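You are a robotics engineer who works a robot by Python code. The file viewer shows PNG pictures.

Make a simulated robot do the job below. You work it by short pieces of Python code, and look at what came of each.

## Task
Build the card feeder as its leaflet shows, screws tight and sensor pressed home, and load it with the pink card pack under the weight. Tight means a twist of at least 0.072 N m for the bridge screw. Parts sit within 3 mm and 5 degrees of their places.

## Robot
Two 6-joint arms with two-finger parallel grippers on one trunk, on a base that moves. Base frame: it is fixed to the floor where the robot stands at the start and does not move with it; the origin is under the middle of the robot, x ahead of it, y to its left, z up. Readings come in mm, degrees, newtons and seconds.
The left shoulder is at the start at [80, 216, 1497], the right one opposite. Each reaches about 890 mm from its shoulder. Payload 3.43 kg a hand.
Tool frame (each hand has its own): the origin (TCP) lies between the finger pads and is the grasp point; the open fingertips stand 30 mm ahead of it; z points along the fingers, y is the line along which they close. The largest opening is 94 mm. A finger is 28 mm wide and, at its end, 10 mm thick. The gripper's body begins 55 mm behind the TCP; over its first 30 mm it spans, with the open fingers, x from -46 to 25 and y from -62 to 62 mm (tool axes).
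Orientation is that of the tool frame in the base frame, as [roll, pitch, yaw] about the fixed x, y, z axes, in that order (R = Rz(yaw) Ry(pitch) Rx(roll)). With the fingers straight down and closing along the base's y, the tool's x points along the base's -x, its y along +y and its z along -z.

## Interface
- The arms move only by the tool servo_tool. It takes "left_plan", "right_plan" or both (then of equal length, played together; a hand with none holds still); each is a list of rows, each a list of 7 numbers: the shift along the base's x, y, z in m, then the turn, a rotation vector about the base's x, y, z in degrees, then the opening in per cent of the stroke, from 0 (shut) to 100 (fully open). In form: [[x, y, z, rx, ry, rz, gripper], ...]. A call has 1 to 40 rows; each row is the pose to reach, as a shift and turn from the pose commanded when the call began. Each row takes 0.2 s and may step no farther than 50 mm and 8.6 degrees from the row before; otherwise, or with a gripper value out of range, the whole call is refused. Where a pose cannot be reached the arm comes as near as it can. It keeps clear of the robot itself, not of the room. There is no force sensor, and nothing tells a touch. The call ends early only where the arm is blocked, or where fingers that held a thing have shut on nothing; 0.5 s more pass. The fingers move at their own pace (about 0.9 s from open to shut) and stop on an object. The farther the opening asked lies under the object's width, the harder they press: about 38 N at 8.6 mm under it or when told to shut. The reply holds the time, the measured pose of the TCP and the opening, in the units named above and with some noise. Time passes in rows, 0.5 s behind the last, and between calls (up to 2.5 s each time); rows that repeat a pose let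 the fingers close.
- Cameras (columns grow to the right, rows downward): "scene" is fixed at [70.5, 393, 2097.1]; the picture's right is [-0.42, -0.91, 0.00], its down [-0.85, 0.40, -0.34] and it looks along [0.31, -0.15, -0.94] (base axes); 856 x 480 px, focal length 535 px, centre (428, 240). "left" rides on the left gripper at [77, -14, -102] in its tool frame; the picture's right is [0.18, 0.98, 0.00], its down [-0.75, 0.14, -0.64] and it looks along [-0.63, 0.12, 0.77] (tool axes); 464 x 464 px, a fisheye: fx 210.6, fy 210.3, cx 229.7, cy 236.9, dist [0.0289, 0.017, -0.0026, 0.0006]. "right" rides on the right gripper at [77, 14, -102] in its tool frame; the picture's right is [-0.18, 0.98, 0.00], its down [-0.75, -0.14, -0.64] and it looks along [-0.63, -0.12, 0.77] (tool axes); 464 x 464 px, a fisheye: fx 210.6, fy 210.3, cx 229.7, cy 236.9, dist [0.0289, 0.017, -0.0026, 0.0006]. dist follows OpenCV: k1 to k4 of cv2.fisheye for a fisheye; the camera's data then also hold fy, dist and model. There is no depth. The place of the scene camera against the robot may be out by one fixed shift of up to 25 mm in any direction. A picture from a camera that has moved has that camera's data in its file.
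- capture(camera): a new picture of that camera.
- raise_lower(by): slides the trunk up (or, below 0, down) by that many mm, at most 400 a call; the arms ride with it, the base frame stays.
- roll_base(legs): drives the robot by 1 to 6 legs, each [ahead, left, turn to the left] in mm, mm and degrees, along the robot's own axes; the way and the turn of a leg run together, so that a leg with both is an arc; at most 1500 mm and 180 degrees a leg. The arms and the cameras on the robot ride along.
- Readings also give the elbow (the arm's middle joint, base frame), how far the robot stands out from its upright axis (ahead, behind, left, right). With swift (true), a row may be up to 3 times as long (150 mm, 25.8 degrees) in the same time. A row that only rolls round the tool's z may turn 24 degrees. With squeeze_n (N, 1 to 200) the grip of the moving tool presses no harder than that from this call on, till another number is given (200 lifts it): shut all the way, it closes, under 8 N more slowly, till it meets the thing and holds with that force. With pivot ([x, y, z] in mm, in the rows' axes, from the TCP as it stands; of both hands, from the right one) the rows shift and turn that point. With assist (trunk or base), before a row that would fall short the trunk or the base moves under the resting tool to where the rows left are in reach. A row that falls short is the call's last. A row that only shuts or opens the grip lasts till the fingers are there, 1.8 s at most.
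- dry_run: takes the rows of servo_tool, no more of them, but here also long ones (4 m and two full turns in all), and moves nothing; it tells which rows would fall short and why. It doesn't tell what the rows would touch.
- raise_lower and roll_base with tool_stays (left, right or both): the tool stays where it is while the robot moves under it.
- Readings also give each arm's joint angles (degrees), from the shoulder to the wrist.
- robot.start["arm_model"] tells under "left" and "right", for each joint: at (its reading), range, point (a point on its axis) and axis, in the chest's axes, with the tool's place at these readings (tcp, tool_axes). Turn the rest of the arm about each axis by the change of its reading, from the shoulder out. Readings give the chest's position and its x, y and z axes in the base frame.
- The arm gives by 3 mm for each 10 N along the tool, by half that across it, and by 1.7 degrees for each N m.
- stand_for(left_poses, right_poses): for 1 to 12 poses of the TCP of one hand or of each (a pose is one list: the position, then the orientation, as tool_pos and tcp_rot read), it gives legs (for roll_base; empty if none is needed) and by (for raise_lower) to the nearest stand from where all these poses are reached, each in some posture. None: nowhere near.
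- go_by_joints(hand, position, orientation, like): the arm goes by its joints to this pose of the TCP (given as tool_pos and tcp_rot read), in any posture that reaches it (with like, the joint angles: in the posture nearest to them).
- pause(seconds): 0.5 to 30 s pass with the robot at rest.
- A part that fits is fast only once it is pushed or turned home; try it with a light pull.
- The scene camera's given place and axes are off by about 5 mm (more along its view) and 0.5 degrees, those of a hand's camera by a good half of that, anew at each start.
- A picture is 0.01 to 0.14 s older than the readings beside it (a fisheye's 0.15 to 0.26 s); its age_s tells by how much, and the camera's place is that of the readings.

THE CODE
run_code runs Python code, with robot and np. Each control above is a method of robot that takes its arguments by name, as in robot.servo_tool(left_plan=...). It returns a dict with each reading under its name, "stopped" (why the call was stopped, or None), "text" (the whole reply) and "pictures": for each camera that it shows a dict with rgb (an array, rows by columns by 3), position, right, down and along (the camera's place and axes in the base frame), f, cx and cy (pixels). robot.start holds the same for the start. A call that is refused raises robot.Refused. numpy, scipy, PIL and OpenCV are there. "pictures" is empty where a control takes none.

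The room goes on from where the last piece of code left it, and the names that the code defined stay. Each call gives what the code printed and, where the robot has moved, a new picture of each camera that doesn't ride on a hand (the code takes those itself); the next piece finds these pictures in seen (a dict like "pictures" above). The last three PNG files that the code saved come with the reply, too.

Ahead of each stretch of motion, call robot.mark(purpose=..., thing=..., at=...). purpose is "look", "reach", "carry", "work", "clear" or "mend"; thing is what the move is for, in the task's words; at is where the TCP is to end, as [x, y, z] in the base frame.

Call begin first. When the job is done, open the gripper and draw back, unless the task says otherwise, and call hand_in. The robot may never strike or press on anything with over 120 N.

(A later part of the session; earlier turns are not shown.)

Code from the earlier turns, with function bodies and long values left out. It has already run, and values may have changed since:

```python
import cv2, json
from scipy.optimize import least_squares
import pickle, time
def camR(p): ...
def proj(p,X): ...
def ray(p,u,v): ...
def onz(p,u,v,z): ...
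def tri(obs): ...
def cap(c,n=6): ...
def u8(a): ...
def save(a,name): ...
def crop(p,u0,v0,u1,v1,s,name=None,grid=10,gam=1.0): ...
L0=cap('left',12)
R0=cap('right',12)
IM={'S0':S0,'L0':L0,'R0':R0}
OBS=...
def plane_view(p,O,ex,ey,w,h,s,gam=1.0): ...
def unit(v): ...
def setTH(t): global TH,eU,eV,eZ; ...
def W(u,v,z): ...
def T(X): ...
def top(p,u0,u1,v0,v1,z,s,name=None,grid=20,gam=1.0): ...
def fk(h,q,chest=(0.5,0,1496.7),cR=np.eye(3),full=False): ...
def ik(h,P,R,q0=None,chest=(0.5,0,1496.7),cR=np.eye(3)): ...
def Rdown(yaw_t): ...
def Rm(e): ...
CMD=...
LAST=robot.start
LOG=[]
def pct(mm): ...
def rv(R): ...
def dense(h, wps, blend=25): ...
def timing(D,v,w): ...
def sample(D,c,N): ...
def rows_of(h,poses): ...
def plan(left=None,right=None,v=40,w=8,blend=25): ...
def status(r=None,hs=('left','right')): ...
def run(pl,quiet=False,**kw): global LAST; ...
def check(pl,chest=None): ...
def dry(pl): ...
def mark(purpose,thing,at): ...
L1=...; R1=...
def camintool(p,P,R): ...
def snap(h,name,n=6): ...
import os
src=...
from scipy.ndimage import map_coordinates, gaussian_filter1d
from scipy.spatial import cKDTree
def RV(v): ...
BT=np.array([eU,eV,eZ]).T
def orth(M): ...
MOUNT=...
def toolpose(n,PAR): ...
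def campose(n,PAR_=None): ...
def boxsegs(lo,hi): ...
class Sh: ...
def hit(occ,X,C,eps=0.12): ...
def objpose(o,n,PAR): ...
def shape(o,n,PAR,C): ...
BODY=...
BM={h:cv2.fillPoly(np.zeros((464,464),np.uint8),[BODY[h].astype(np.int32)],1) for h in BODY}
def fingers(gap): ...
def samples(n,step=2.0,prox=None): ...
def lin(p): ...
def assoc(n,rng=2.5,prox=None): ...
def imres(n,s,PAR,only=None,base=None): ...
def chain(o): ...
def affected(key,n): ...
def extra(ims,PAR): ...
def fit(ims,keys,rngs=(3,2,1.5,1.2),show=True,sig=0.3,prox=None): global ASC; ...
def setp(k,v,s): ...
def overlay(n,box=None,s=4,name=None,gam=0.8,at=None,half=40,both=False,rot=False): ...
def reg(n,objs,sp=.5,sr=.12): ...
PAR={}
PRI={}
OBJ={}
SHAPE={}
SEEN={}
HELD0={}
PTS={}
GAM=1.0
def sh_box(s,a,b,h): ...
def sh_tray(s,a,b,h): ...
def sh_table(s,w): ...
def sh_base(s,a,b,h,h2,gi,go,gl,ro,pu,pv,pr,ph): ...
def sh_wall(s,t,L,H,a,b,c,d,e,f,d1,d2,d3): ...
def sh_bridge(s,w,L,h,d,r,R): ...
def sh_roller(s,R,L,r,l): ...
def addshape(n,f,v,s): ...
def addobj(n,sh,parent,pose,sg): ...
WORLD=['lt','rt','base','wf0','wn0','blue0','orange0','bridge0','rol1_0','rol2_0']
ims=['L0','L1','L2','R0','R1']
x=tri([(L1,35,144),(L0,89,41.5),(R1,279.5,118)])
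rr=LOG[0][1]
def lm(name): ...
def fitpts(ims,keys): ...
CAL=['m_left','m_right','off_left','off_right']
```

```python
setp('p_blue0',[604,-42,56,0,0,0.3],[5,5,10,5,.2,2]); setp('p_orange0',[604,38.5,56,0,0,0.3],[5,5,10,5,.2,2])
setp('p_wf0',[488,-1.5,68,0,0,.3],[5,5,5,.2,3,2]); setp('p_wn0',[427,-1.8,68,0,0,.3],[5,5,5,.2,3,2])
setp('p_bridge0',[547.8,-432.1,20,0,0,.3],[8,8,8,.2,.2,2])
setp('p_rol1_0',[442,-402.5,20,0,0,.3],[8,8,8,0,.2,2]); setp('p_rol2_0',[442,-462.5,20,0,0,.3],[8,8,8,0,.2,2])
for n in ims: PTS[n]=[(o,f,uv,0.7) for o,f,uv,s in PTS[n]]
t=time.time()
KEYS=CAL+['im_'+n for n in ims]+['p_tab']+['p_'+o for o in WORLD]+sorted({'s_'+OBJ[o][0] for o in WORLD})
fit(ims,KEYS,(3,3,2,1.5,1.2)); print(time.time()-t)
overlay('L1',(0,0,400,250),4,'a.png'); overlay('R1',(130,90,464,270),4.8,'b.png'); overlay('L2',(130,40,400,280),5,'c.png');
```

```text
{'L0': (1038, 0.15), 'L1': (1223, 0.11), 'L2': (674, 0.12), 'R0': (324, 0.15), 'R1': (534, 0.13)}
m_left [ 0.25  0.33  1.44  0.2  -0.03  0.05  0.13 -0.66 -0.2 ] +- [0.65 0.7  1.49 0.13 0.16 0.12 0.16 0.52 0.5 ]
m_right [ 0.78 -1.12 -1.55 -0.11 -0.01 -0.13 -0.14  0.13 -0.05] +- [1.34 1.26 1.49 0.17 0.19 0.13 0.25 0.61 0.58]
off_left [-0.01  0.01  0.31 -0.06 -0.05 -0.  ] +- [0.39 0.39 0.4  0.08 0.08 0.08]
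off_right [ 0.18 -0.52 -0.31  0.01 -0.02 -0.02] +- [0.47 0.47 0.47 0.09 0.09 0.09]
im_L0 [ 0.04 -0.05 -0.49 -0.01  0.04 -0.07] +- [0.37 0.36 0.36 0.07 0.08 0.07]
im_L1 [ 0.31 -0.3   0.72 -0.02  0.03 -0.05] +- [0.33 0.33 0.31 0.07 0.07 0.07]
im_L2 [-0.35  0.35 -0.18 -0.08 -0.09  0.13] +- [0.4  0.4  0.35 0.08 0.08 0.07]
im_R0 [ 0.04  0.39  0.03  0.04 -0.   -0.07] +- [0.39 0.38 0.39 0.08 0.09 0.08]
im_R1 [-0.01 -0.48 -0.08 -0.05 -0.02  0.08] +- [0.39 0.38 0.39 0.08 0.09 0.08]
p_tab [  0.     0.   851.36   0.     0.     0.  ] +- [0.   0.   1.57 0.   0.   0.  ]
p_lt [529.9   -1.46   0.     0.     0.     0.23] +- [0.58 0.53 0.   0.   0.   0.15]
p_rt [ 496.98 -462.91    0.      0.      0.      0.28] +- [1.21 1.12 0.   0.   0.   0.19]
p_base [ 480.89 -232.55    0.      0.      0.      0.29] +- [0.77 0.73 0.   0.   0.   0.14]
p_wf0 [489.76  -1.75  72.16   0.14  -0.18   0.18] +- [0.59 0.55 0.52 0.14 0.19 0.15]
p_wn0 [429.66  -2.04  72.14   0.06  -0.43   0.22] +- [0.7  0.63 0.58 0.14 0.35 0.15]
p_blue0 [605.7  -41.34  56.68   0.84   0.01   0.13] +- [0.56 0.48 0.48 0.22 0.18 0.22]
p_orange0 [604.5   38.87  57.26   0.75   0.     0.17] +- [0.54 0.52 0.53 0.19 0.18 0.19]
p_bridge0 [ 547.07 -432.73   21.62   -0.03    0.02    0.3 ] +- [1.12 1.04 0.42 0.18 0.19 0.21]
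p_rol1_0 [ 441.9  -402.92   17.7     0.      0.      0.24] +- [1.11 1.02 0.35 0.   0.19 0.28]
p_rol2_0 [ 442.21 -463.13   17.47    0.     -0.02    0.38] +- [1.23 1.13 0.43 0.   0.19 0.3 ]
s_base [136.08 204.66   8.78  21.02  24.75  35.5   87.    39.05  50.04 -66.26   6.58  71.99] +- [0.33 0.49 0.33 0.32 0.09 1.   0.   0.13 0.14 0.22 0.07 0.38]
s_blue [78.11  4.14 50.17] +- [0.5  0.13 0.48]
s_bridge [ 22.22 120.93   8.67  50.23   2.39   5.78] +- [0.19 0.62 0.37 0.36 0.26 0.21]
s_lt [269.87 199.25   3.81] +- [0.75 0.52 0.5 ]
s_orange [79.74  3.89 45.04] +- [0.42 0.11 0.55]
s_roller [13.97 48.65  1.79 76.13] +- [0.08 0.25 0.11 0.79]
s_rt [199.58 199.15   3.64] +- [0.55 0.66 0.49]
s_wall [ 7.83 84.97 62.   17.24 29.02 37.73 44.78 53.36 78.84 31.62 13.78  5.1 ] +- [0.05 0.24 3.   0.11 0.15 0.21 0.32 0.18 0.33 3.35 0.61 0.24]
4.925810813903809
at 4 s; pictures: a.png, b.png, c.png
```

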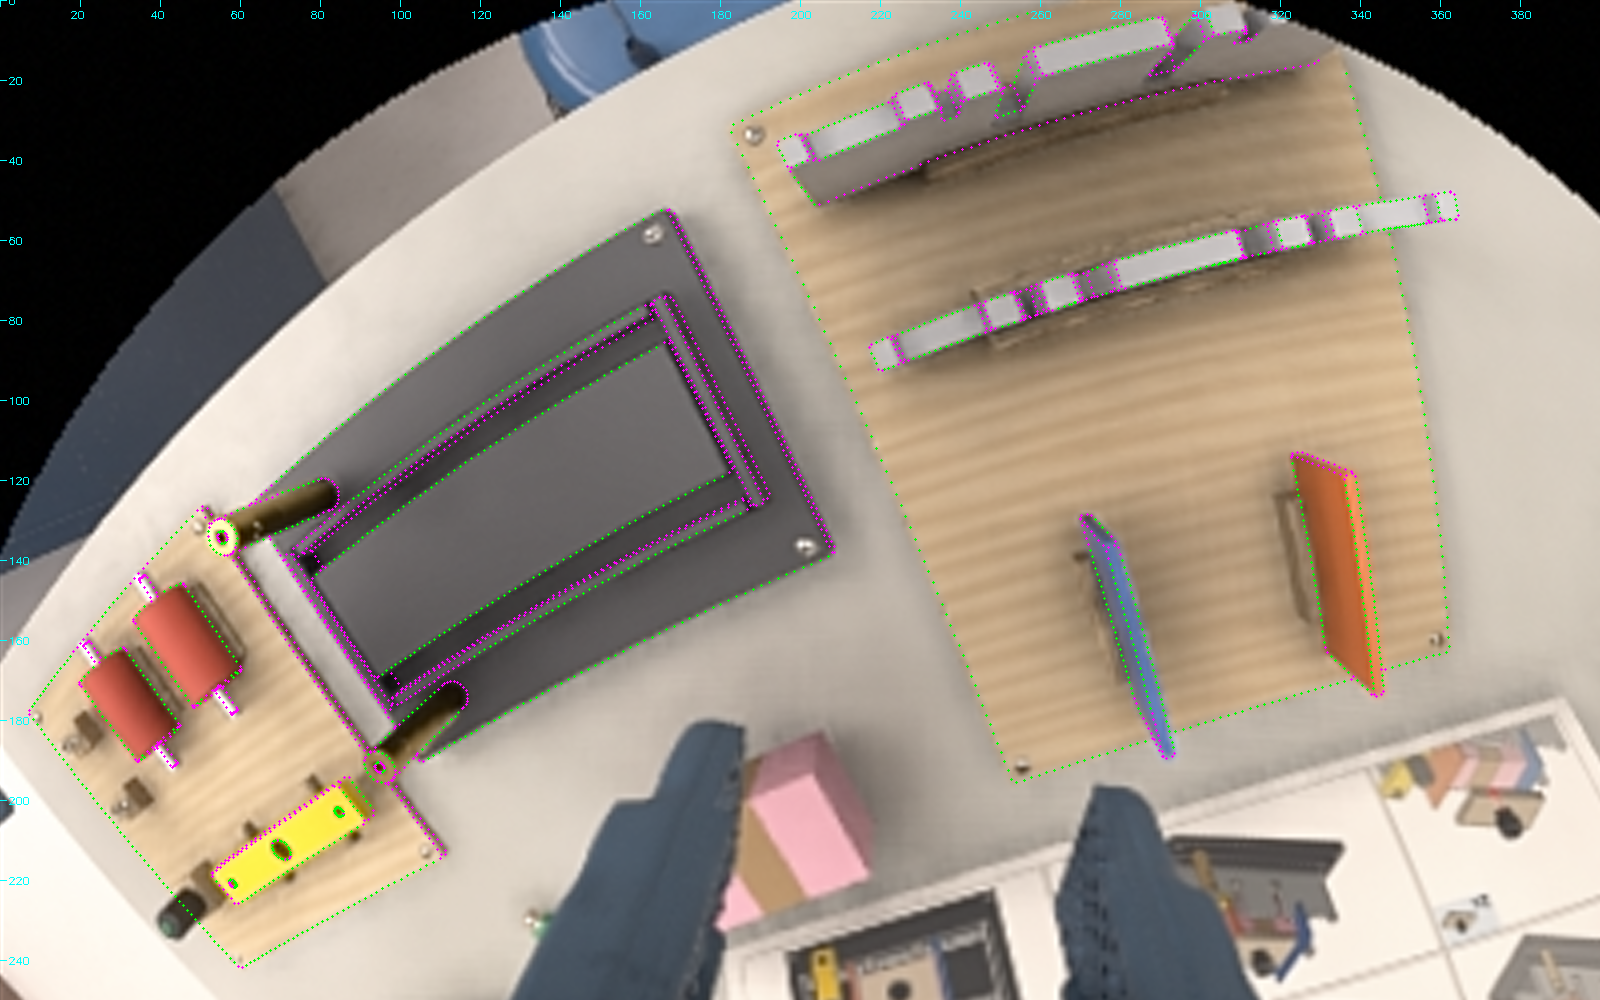

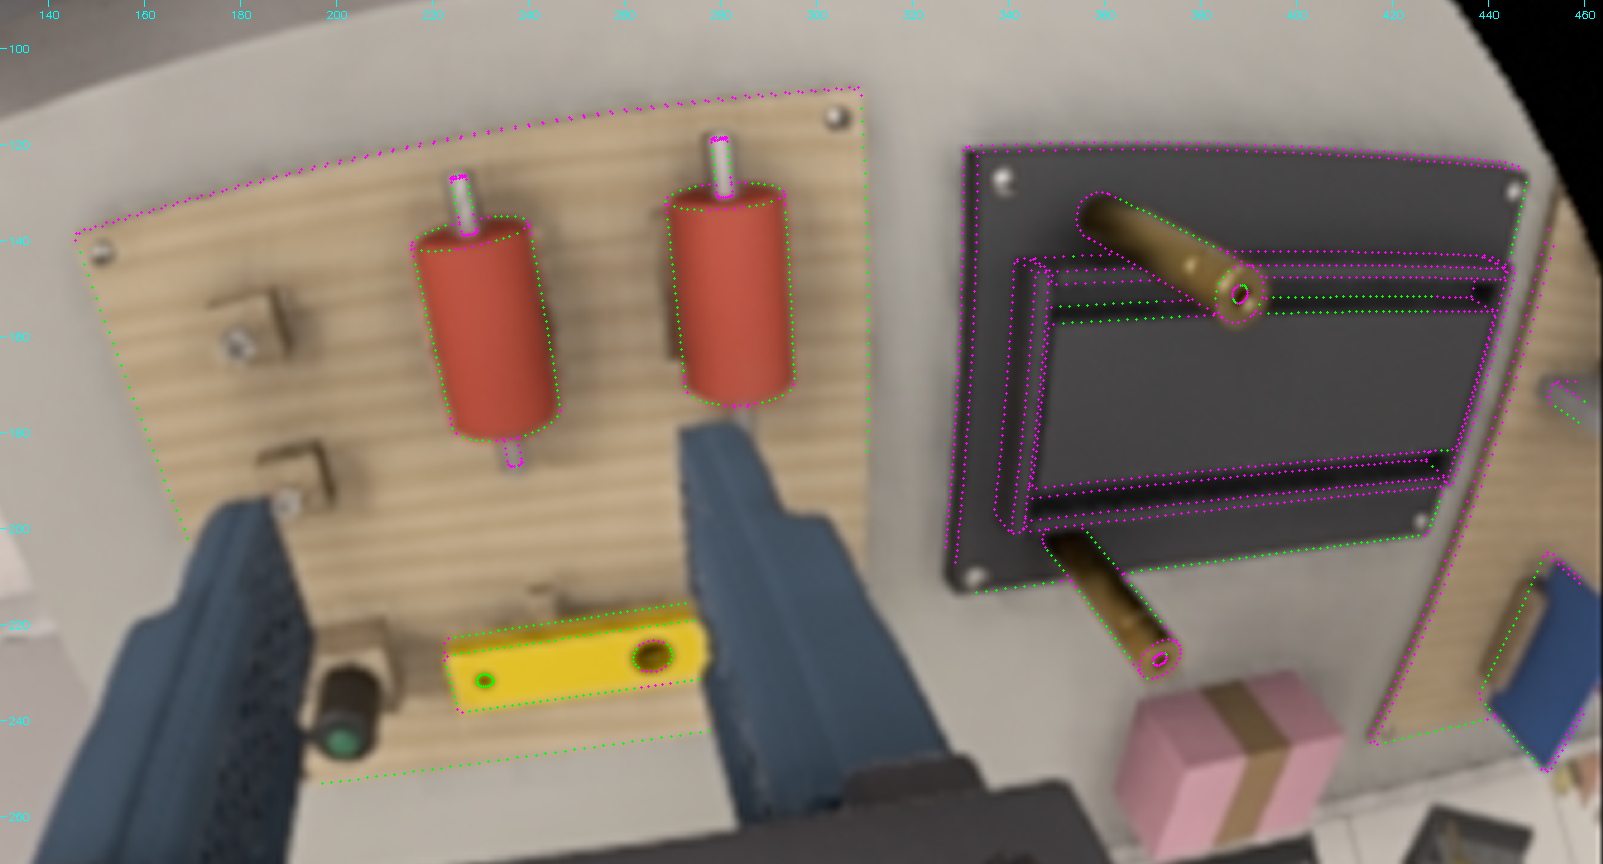

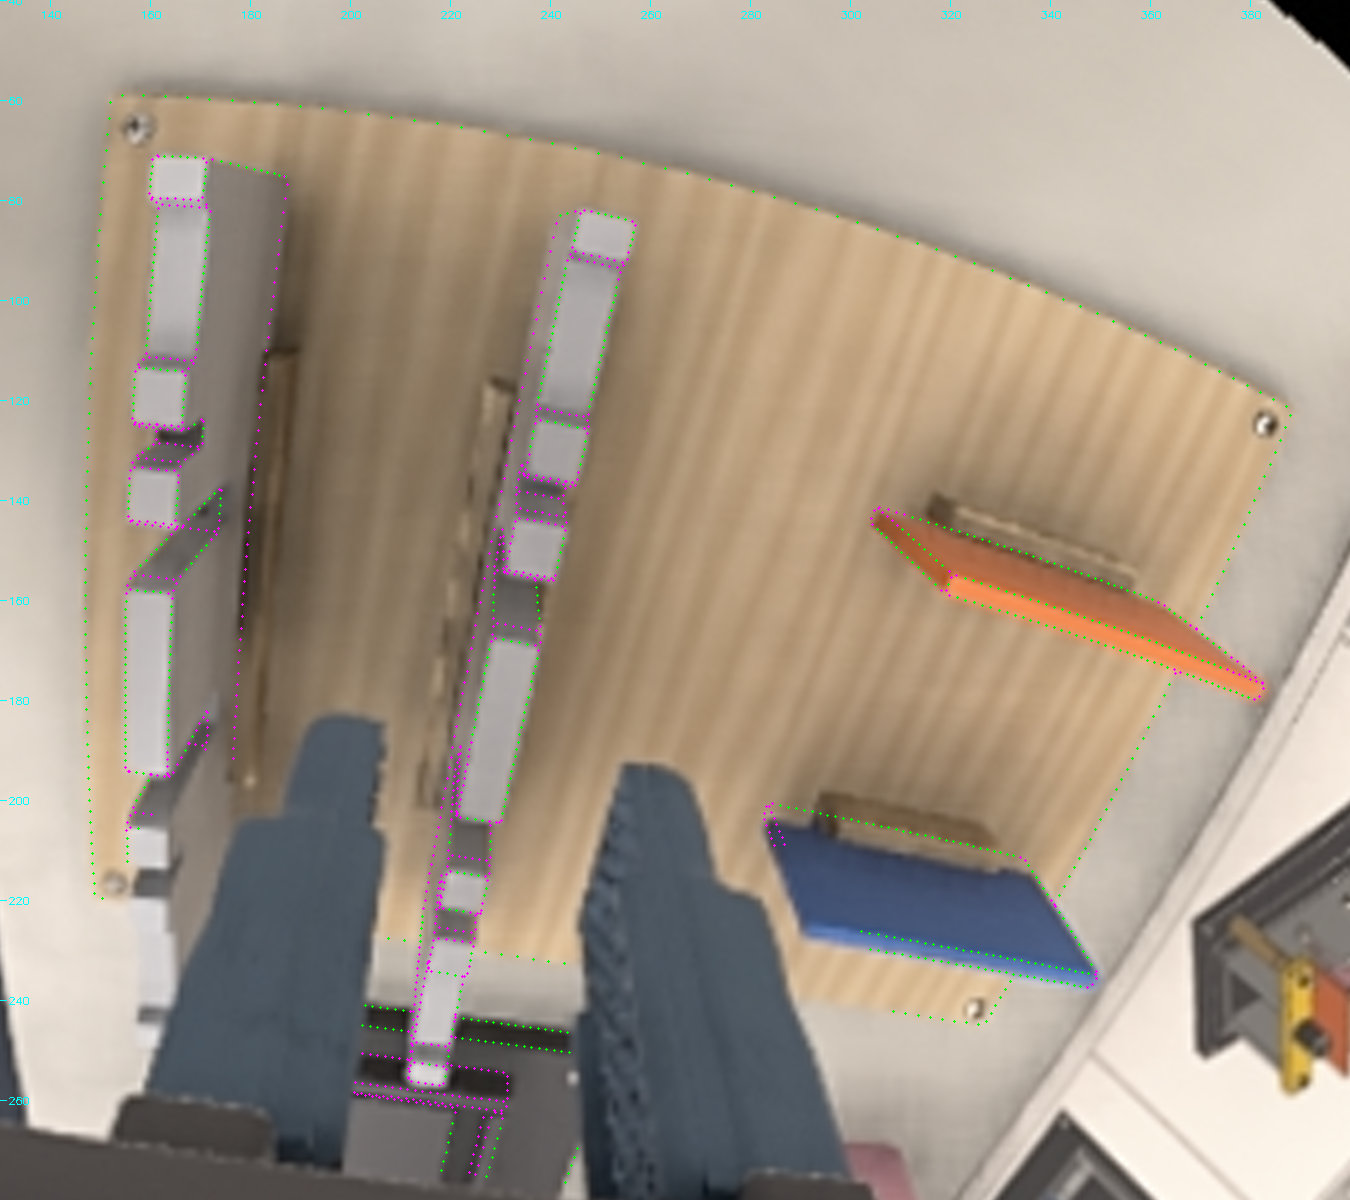

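```python
def grip(h,mm,**kw):
    return run({h:[(CMD[h][0],CMD[h][1],pct(mm))]},**kw)
def cmdfor(h,u,v,z): return W(*(np.array([u,v,z])-PAR['off_'+h][:3]))
def addgrip(pl,h,mm):
    for k in pl: pl[k].append((pl[k][-1][0],pl[k][-1][1],pct(mm) if k==h else pl[k][-1][2]))
    return pl
mark('reach','side wall',W(489.8,-1.8,923))
run(addgrip(plan(left=[(cmdfor('left',489.8,-1.8,923),Rdown(90.2),26)],v=25),'left',0))
snap('left','L3')
crop(L3,100,0,400,300,4,'a.png',20);
```

```text
left uvz [490.46  -1.56 922.1 ] err [ 0.64  0.25 -0.59] rot err [-0.1 -0.   0.3] gap 11.7 q [-15.3, 9.1, 0.0, 84.6, 0.1, -93.7, -61.6]
t 6.2 chest [0.4, 0.1, 1496.6] stopped None
L3 cam in cmd tool [  78.35  -12.96 -100.91] in read tool [  78.    -13.2  -101.64]
at 6 s; pictures: scene, a.png
```

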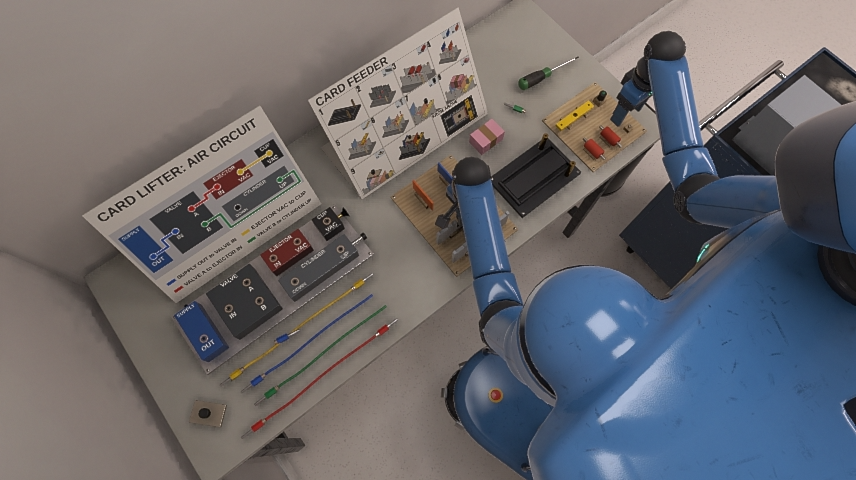

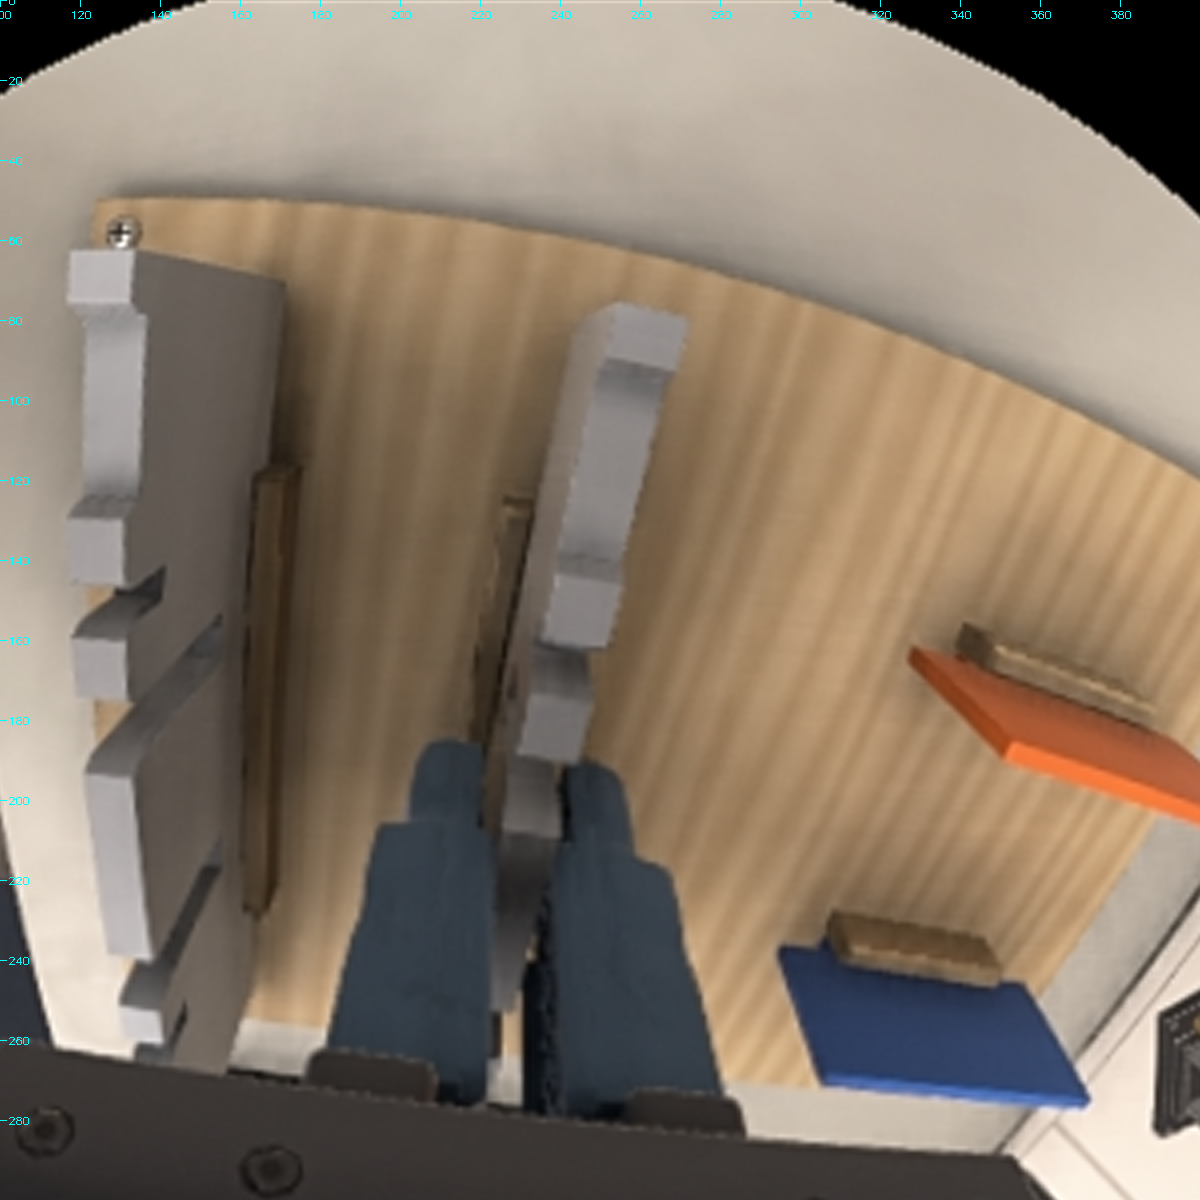

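```python
old=L3
snap('left','L3'); print(np.abs(old['rgb']-L3['rgb']).max(), old['position'],L3['position'])
reg('L3',[o for o in WORLD if o!='wf0']+['wf1']); addobj('wf1','wall','tab',PAR['p_wf0'],[3,3,1,1,2,2])
ims=['L0','L1','L2','R0','R1','L3']
PAR['s_blue'][2]=44; PAR['s_roller'][2]=3
KEYS=CAL+['im_'+n for n in ims]+['p_tab','p_wf1']+['p_'+o for o in WORLD]+sorted({'s_'+OBJ[o][0] for o in WORLD})
fit(ims,KEYS,(3,2,1.5,1.2))
def intool(o,n):
    P,R=toolpose(n,PAR); p,r=objpose(o,n,PAR); return R.T@(p-P), R.T@r
print(intool('wf1','L3'))
overlay('L3',(110,50,300,280),4,'a.png',both=True);
```

```text
L3 cam in cmd tool [  78.35  -12.96 -100.91] in read tool [  78.    -13.2  -101.64]
5.6666718 [ 448.1  179.4 1023.6] [ 448.1  179.4 1023.6]
{'L0': (1010, 0.15), 'L1': (1235, 0.11), 'L2': (668, 0.12), 'R0': (334, 0.15), 'R1': (535, 0.13), 'L3': (794, 0.11)}
m_left [-0.02  1.06  1.61  0.22 -0.07  0.07  0.11 -0.5  -0.25] +- [0.59 0.6  1.48 0.12 0.15 0.12 0.14 0.48 0.47]
m_right [ 0.48 -0.72 -1.7  -0.12  0.03 -0.1  -0.13  0.09 -0.07] +- [1.31 1.19 1.48 0.16 0.19 0.13 0.24 0.61 0.58]
off_left [ 0.18  0.16  0.12 -0.05 -0.06 -0.06] +- [0.35 0.35 0.35 0.07 0.07 0.07]
off_right [ 0.2  -0.5  -0.31  0.01 -0.02 -0.02] +- [0.47 0.47 0.47 0.09 0.09 0.09]
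im_L0 [-0.06 -0.05 -0.39  0.02  0.05 -0.09] +- [0.35 0.35 0.35 0.07 0.07 0.06]
im_L1 [ 0.17 -0.39  0.9  -0.    0.02 -0.08] +- [0.31 0.31 0.28 0.07 0.07 0.06]
im_L2 [-0.45  0.33  0.12 -0.07 -0.1   0.12] +- [0.31 0.31 0.28 0.07 0.07 0.06]
im_R0 [ 0.04  0.43  0.03  0.04  0.   -0.06] +- [0.39 0.38 0.39 0.08 0.09 0.08]
im_R1 [-0.   -0.52 -0.09 -0.04 -0.02  0.07] +- [0.39 0.38 0.39 0.08 0.09 0.08]
im_L3 [ 0.37  0.14 -0.61 -0.03  0.06  0.08] +- [0.31 0.31 0.32 0.07 0.07 0.06]
p_tab [  0.     0.   851.75   0.     0.     0.  ] +- [0.   0.   1.53 0.   0.   0.  ]
p_wf1 [490.27  -1.59  72.36   0.26  -0.76   0.3 ] +- [0.52 0.51 0.44 0.25 0.4  0.16]
p_lt [530.26  -1.36   0.     0.     0.     0.24] +- [0.5  0.47 0.   0.   0.   0.15]
p_rt [ 497.28 -462.32    0.      0.      0.      0.27] +- [1.19 1.03 0.   0.   0.   0.18]
p_base [ 481.33 -232.04    0.      0.      0.      0.26] +- [0.73 0.67 0.   0.   0.   0.14]
p_wf0 [490.3   -1.63  72.19   0.12  -0.14   0.16] +- [0.51 0.51 0.43 0.14 0.17 0.14]
p_wn0 [430.36  -1.95  72.19   0.08  -0.18   0.18] +- [0.59 0.59 0.44 0.1  0.19 0.14]
p_blue0 [605.42 -41.15  56.79  -0.01  -0.     0.34] +- [0.45 0.43 0.4  0.22 0.15 0.19]
p_orange0 [604.86  38.88  57.17   0.36  -0.03   0.21] +- [0.47 0.45 0.44 0.14 0.16 0.17]
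p_bridge0 [ 547.35 -432.12   21.67   -0.03    0.02    0.28] +- [1.1  0.95 0.41 0.18 0.19 0.2 ]
p_rol1_0 [ 442.29 -402.35   17.71    0.      0.      0.26] +- [1.07 0.94 0.34 0.   0.19 0.28]
p_rol2_0 [ 442.57 -462.5    17.56    0.     -0.02    0.38] +- [1.2  1.04 0.42 0.   0.19 0.3 ]
s_base [135.88 204.44   8.97  20.94  24.72  35.5   87.    39.02  50.   -66.24   6.58  71.9 ] +- [0.3  0.45 0.3  0.31 0.09 1.   0.   0.13 0.13 0.2  0.07 0.36]
s_blue [79.13  4.03 43.56] +- [0.29 0.11 0.31]
s_bridge [ 22.2  120.91   8.65  50.22   2.39   5.76] +- [0.18 0.61 0.37 0.36 0.26 0.21]
s_lt [269.43 198.85   3.86] +- [0.65 0.44 0.44]
s_orange [79.54  3.79 44.09] +- [0.33 0.07 0.39]
s_roller [13.95 48.57  1.78 76.05] +- [0.07 0.25 0.11 0.79]
s_rt [199.38 199.04   3.73] +- [0.52 0.63 0.48]
s_wall [ 7.8  84.73 62.   17.09 28.88 37.63 44.6  53.19 78.62 36.2  13.63  4.96] +- [0.03 0.19 3.   0.07 0.09 0.12 0.16 0.14 0.19 3.13 0.34 0.13]
(array([-0.07, -0.1 , -1.92]), array([[-0.  ,  1.  , -0.01],
       [ 1.  ,  0.  , -0.01],
       [-0.01, -0.01, -1.  ]]))
at 6 s; pictures: a.png
```

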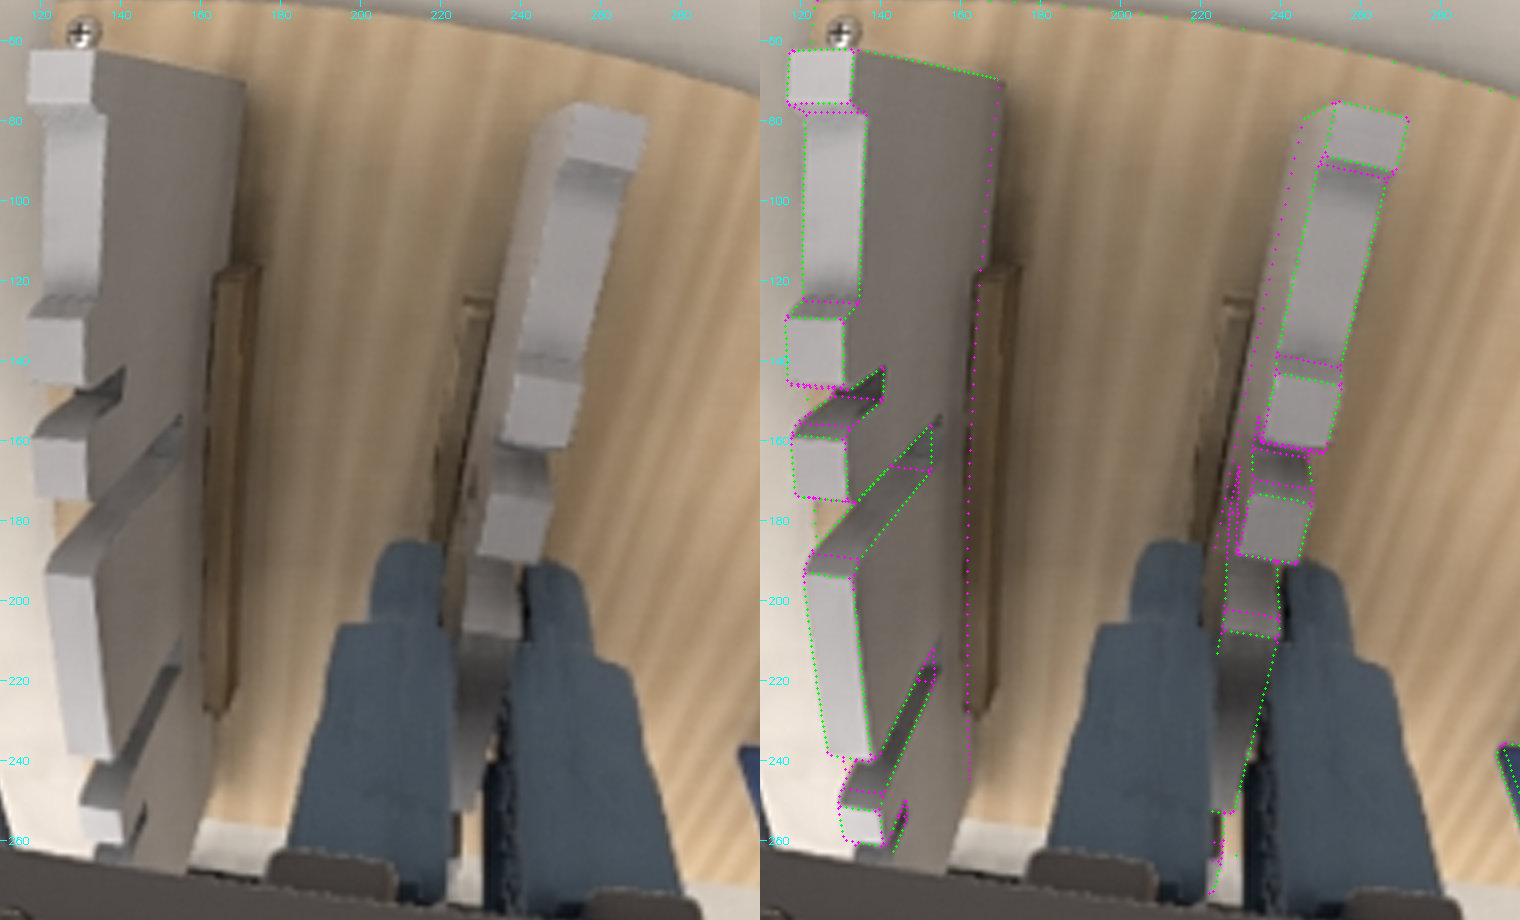

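```python
def wait(s=0.5):
    global LAST
    LAST=robot.pause(seconds=s); status(LAST)
wait()
snap('left','L4'); crop(L4,110,50,300,280,4,'a.png',20);
```

```text
left uvz [490.48  -1.47 922.1 ] err [ 0.67  0.34 -0.59] rot err [-0.1 -0.   0.3] gap 11.6 q [-15.3, 9.1, 0.0, 84.6, 0.1, -93.7, -61.7]
right uvz [ 440.29 -463.43 1005.3 ] err [ 0.29 -1.43  0.3 ] rot err [-0.1 -0.   0.1] gap 59.1 q [17.2, 19.3, 0.0, 85.0, 0.0, -104.3, -30.1]
t 6.7 chest [0.4, 0.1, 1496.7] stopped None
L4 cam in cmd tool [  78.45  -12.94 -100.91] in read tool [  78.    -13.2  -101.64]
at 7 s; pictures: scene, a.png
```

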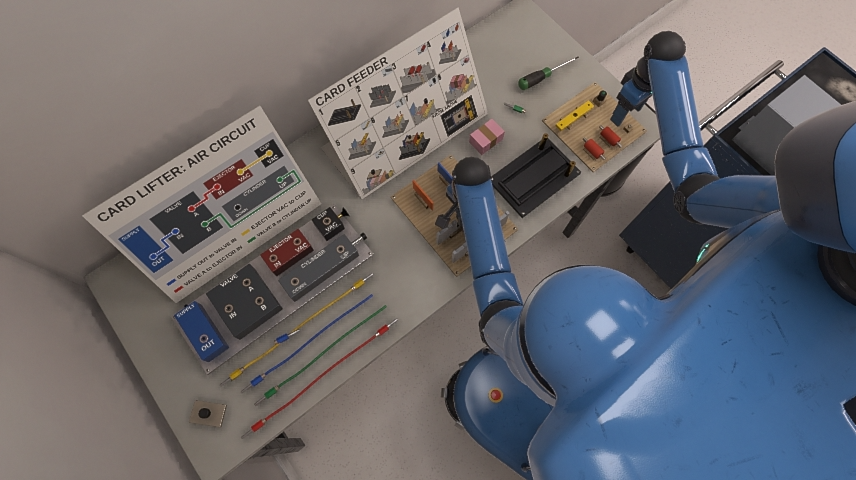

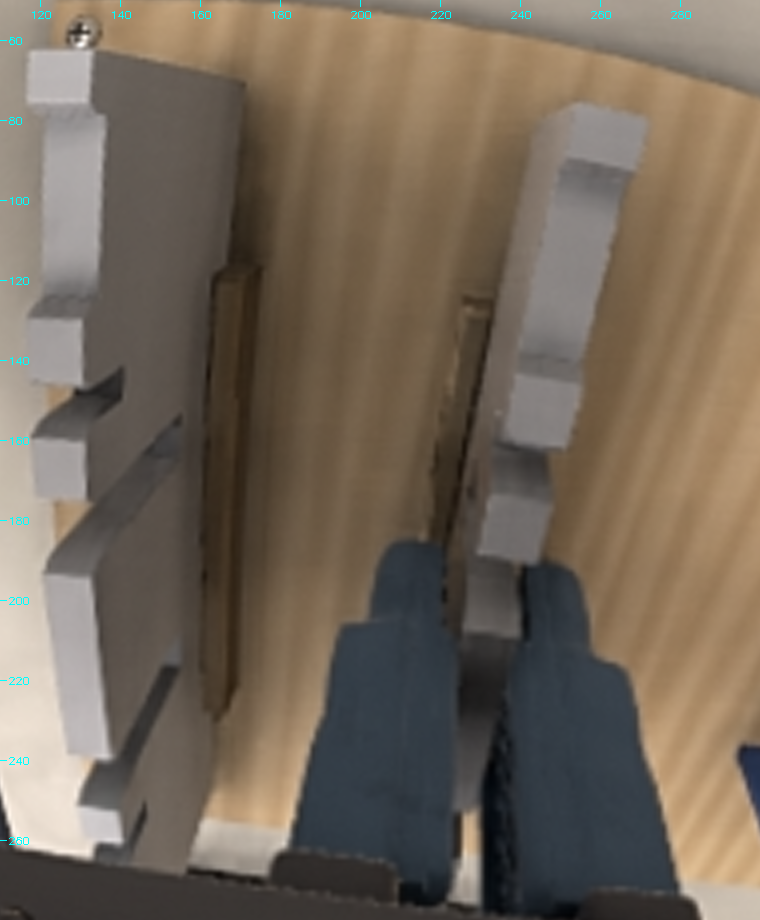

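```python
reg('L4',SEEN['L3']); PAR['im_L4']=PAR['im_L3'].copy()
def toolview(n,x,y0,y1,z0,z1,s,gam=0.6):
    P,R=toolpose(n,PAR); a=plane_view(campose(n),P+R@np.array([x,y0,z1]),R[:,1],-R[:,2],y1-y0,z1-z0,s,gam)
    for y in range(int(np.ceil(y0/5))*5,int(y1),5):
        if y%10==0: cv2.putText(a,str(y),(int((y-y0)*s)-8,12),0,0.35,(0,255,255),1)
        for z in range(int(np.ceil(z0/5))*5,int(z1),5):
            cv2.circle(a,(int((y-y0)*s),int((z1-z)*s)),1,(0,255,255),-1)
    for z in range(int(np.ceil(z0/10))*10,int(z1),10): cv2.putText(a,str(z),(2,int((z1-z)*s)+4),0,0.35,(0,255,255),1)
    return a
save(np.hstack([toolview('L4',14,-40,40,-50,45,8),toolview('L2',14,-50,50,-50,45,8)]),'a.png')
save(np.vstack([toolview('L1',14,-80,80,-50,45,7),toolview('L0',14,-80,80,-50,45,7)]),'b.png')
def sideview(n,y,s=8,gam=0.5):
    P,R=toolpose(n,PAR); a=plane_view(campose(n),P+R@np.array([-35,y,45]),R[:,0],-R[:,2],70,100,s,gam)
    for x in range(-30,35,10):
        cv2.putText(a,str(x),((x+35)*s-8,12),0,0.35,(0,255,255),1)
        for z in range(-50,45,10): cv2.circle(a,((x+35)*s,(45-z)*s),1,(0,255,255),-1); cv2.putText(a,str(z),(2,(45-z)*s+4),0,0.35,(0,255,255),1)
    return a
save(np.hstack([sideview('L0',47),sideview('L0',-47),sideview('R0',-47)]),'c.png')
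```

```text
at 7 s; pictures: a.png, b.png, c.png
```

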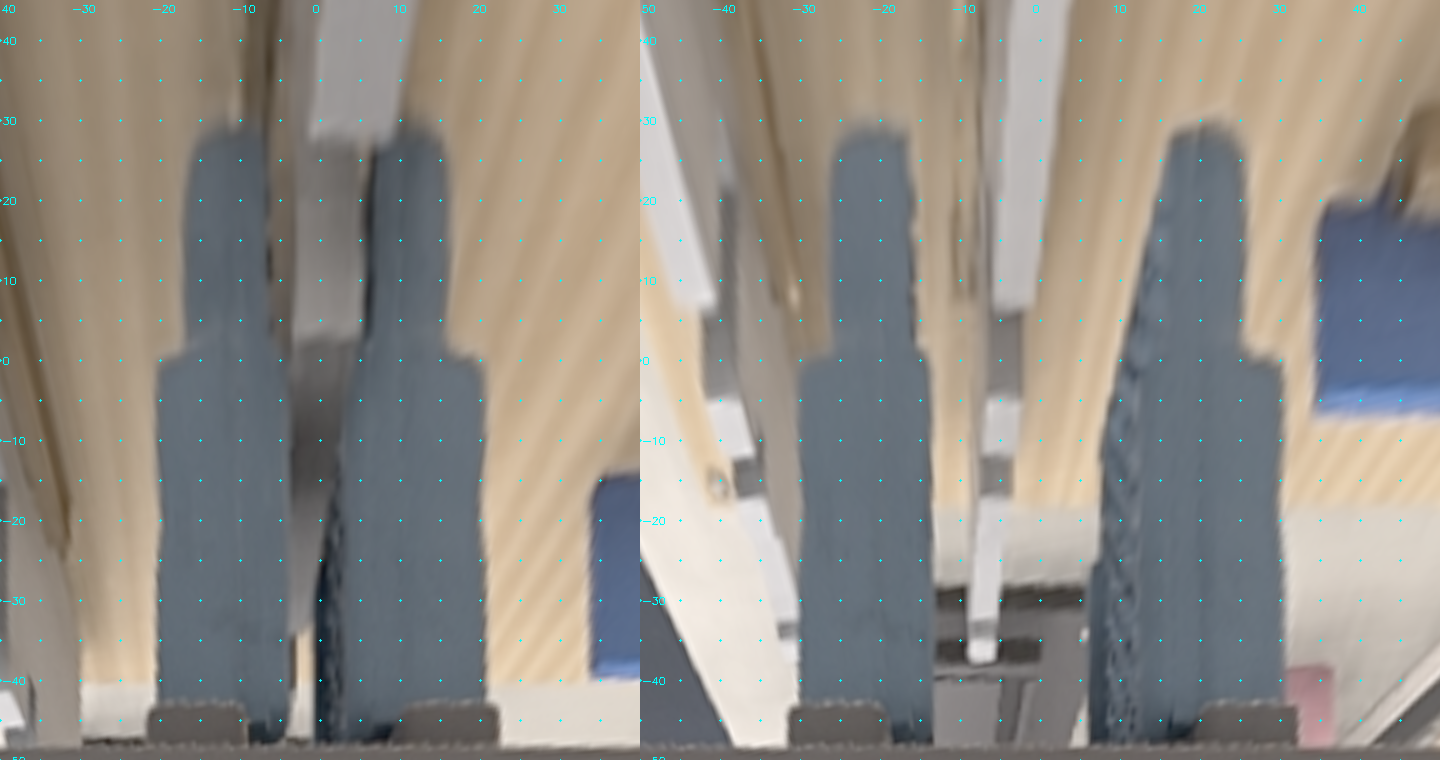

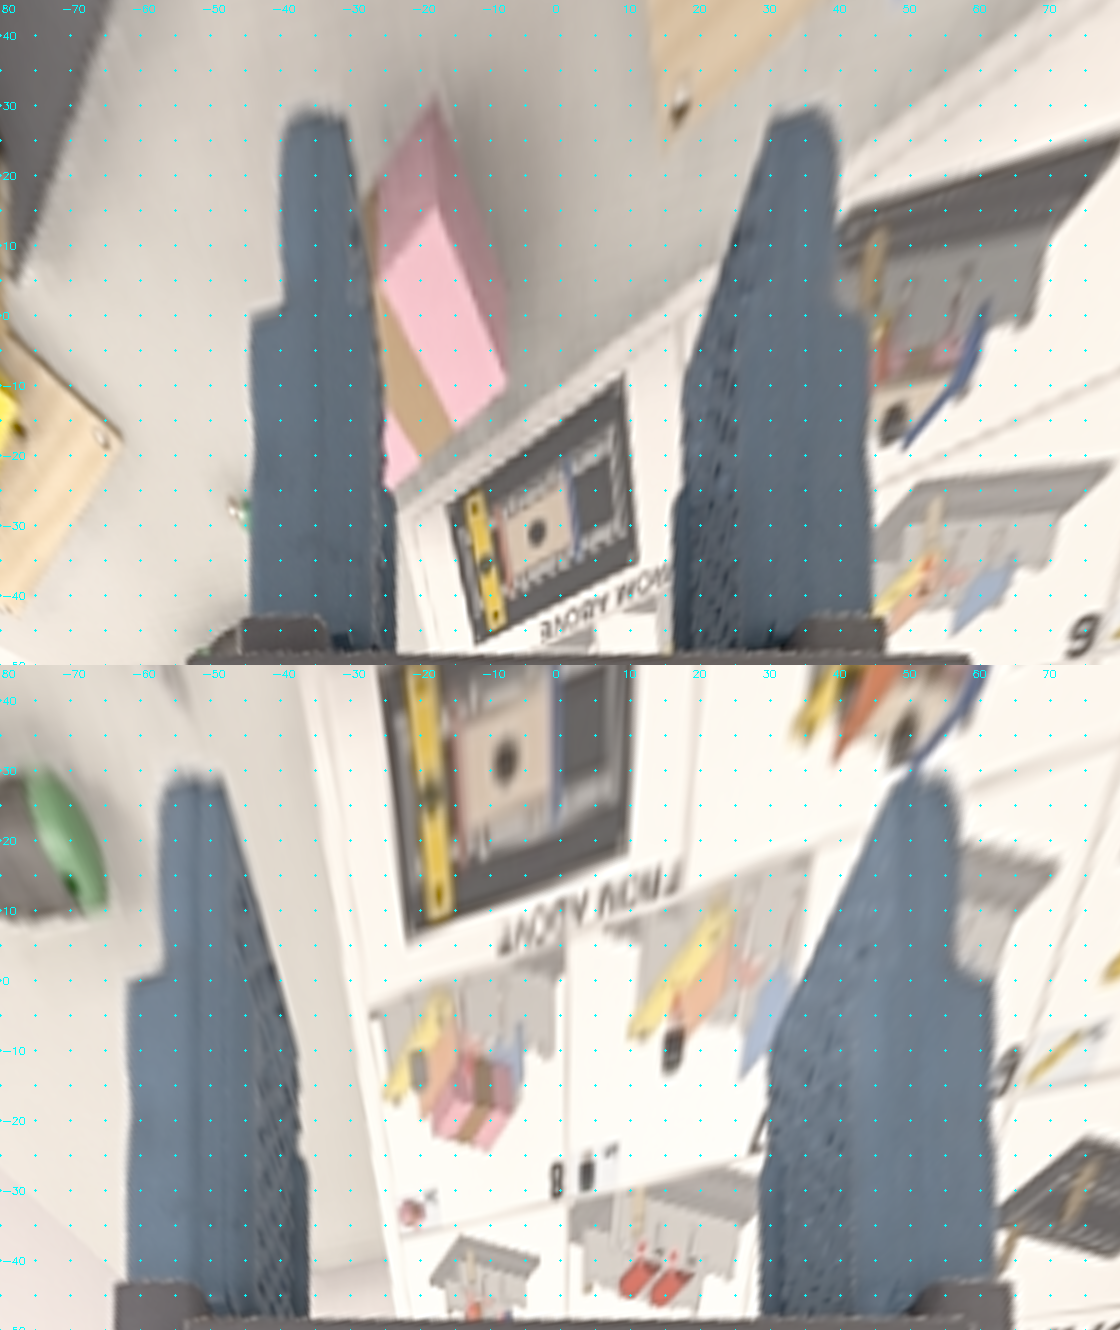

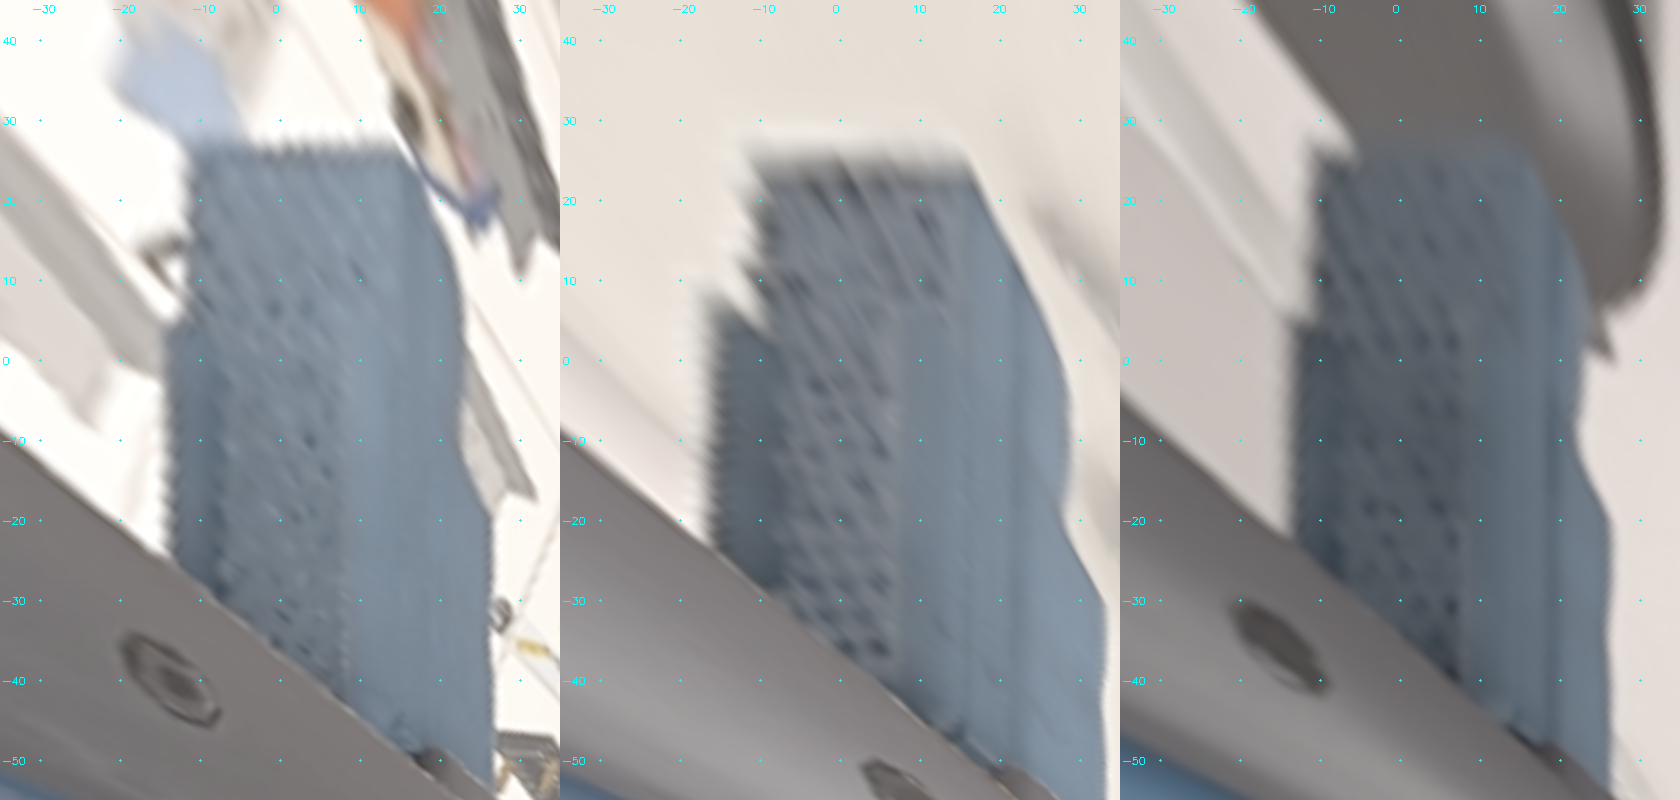

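```python
mark('mend','side wall',W(490.2,-1.6,931))
p0,Rr,_=CMD['left']; p1=p0+W(0,0,8.5)
run({'left':[(p0,Rr,pct(19)),((p0+p1)/2,Rr,pct(19)),(p1,Rr,pct(19)),(p1,Rr,0)]})
snap('left','L5'); crop(L5,110,50,300,280,4,'a.png',20);
```

```text
left uvz [490.35  -2.05 930.8 ] err [ 0.53 -0.24 -0.39] rot err [-0.1 -0.   0.3] gap 7.3 q [-15.3, 9.1, 0.0, 86.3, 0.1, -95.3, -61.6]
t 8.8 chest [0.4, 0.1, 1496.7] stopped None
L5 cam in cmd tool [  78.51  -14.57 -101.41] in read tool [  78.66  -14.69 -101.94]
at 9 s; pictures: scene, a.png
```

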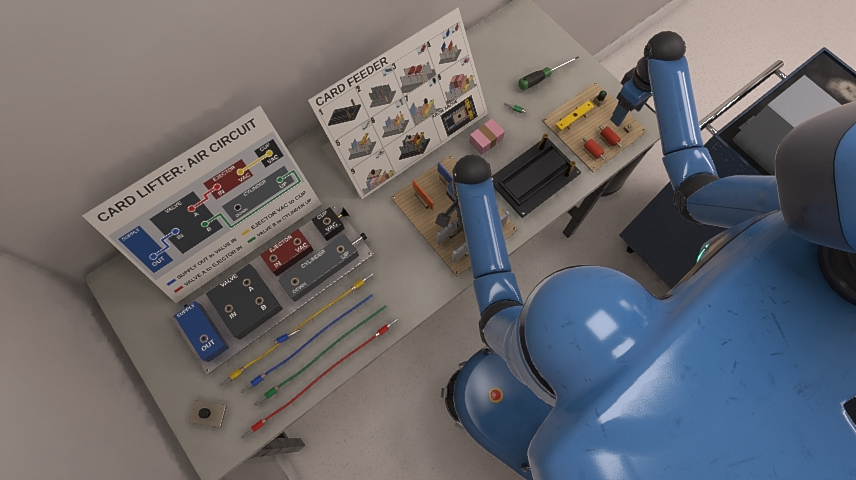

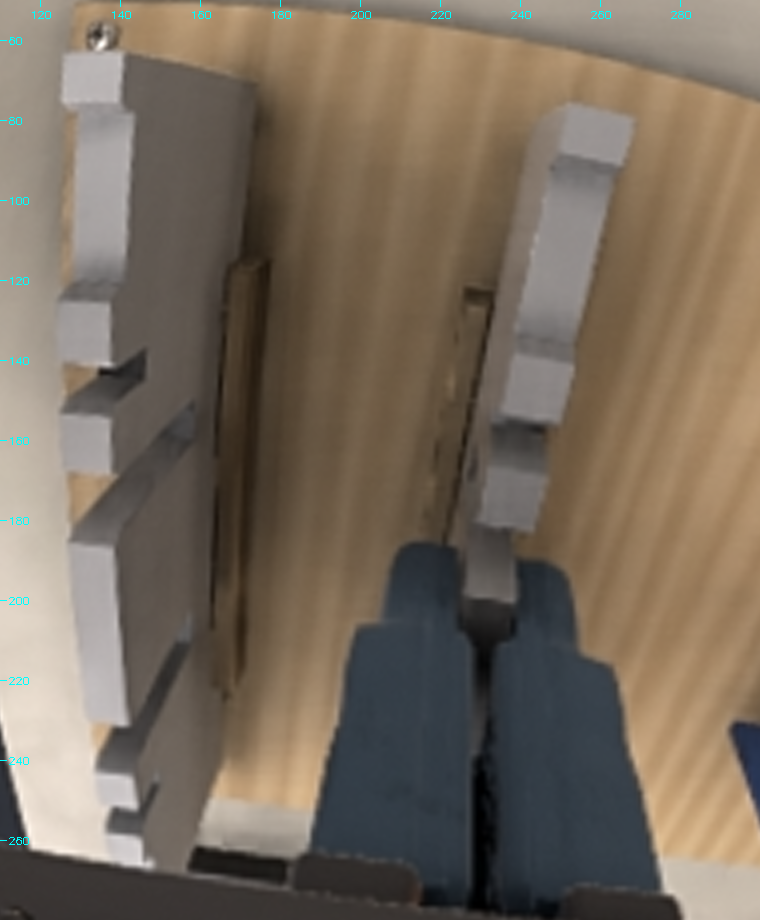

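```python
def fingers(gap):
    g=gap/2; o=[]
    for sg in(1,-1):
        for (y0,y1,z0,z1,x) in [(g-.3,g+12,2,32,15),(g-3,g+17,-60,4,15.5)]:
            o.append(('b',np.array([-x,min(sg*y0,sg*y1),z0]),np.array([x,max(sg*y0,sg*y1),z1])))
    return o
def B(u,v,z,o='base'):
    P,R=objpose(o,None,PAR); return P+R@np.array([u,v,z],float)
def cmdW(h,X): return X-BT@PAR['off_'+h][:3]
tgt=B(30,0,0); tgt[2]=931+24
mark('carry','side wall',tgt-[0,0,20])
p0=CMD['left'][0]
pl=plan(left=[(p0+[0,0,38],None),(cmdW('left',tgt)+W(0,40,14),None),(cmdW('left',tgt),Rdown(90.2))],v=35,blend=18); check(pl)
run(pl); snap('left','L6'); snap('right','R6'); R6['with']={'left':'L6'}
crop(L6,100,30,360,290,4,'a.png',20,0.7); crop(R6,310,100,464,270,7,'b.png',10,0.7);
```

```text
left 10 rows; worst 0.0 qmin [ -35.    9.    0.   39.    0. -101.  -62.] qmax [-15.  41.   0.  91.   0. -80. -42.]
STOPPED t: 9.9
left_tool_pos: [498.4, 48.2, 969.2]
left_tcp_rot: [-179.9, -0.2, 103.0]
left_finger_gap: 0.0
left_joint angles: [-21.7, 15.2, 0.0, 84.6, -0.1, -99.8, -55.2]
left_elbow: [201.9, 168.3, 1157.4]
right_tool_pos: [531.4, -356.2, 1003.3]
right_tcp_rot: [-179.9, 0.0, -167.2]
right_finger_gap: 59.1
right_joint angles: [17.2, 19.3, 0.0, 85.0, 0.0, -104.3, -30.0]
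right_elbow: [228.9, -263.6, 1170.4]
left joints allow a turn about the tool's z of: [110.0, -220.0]
trunk travel left (down, up): [-828.0, 12.0]
robot x, y, heading: [1.0, -0.1, 0.1]
stands out: [580.0, 332.0, 305.0, 409.0]
chest position: [0.9, -2.2, 1496.3]
chest axes: [[1.0, 0.0001, -0.0012], [-0.0001, 1.0, 0.0012], [0.0012, -0.0012, 1.0]]
stopped in row 4 (left hand): the held thing left the tool; the commanded pose is now the measured one
left uvz [496.8  -62.55 969.2 ] err [-14.34 169.51  14.32] rot err [0.2 0.1 0.1] gap 0.0 q [-21.7, 15.2, 0.0, 84.6, -0.1, -99.8, -55.2]
t 9.9 chest [0.9, -2.2, 1496.3] stopped stopped in row 4 (left hand): the held thing left the tool; the commanded pose is now the measured one
Traceback (most recent call last):
  File "code19", line 14, in <module>
    run(pl); snap('left','L6'); snap('right','R6'); R6['with']={'left':'L6'}
    ~~~^^^^
  File "code7", line 61, in run
    print('STOPPED',r['text']); status(r,list(pl)); raise RuntimeError('stopped')
                                                    ^^^^^^^^^^^^^^^^^^^^^^^^^^^^^
RuntimeError: stopped
at 10 s; pictures: scene
```

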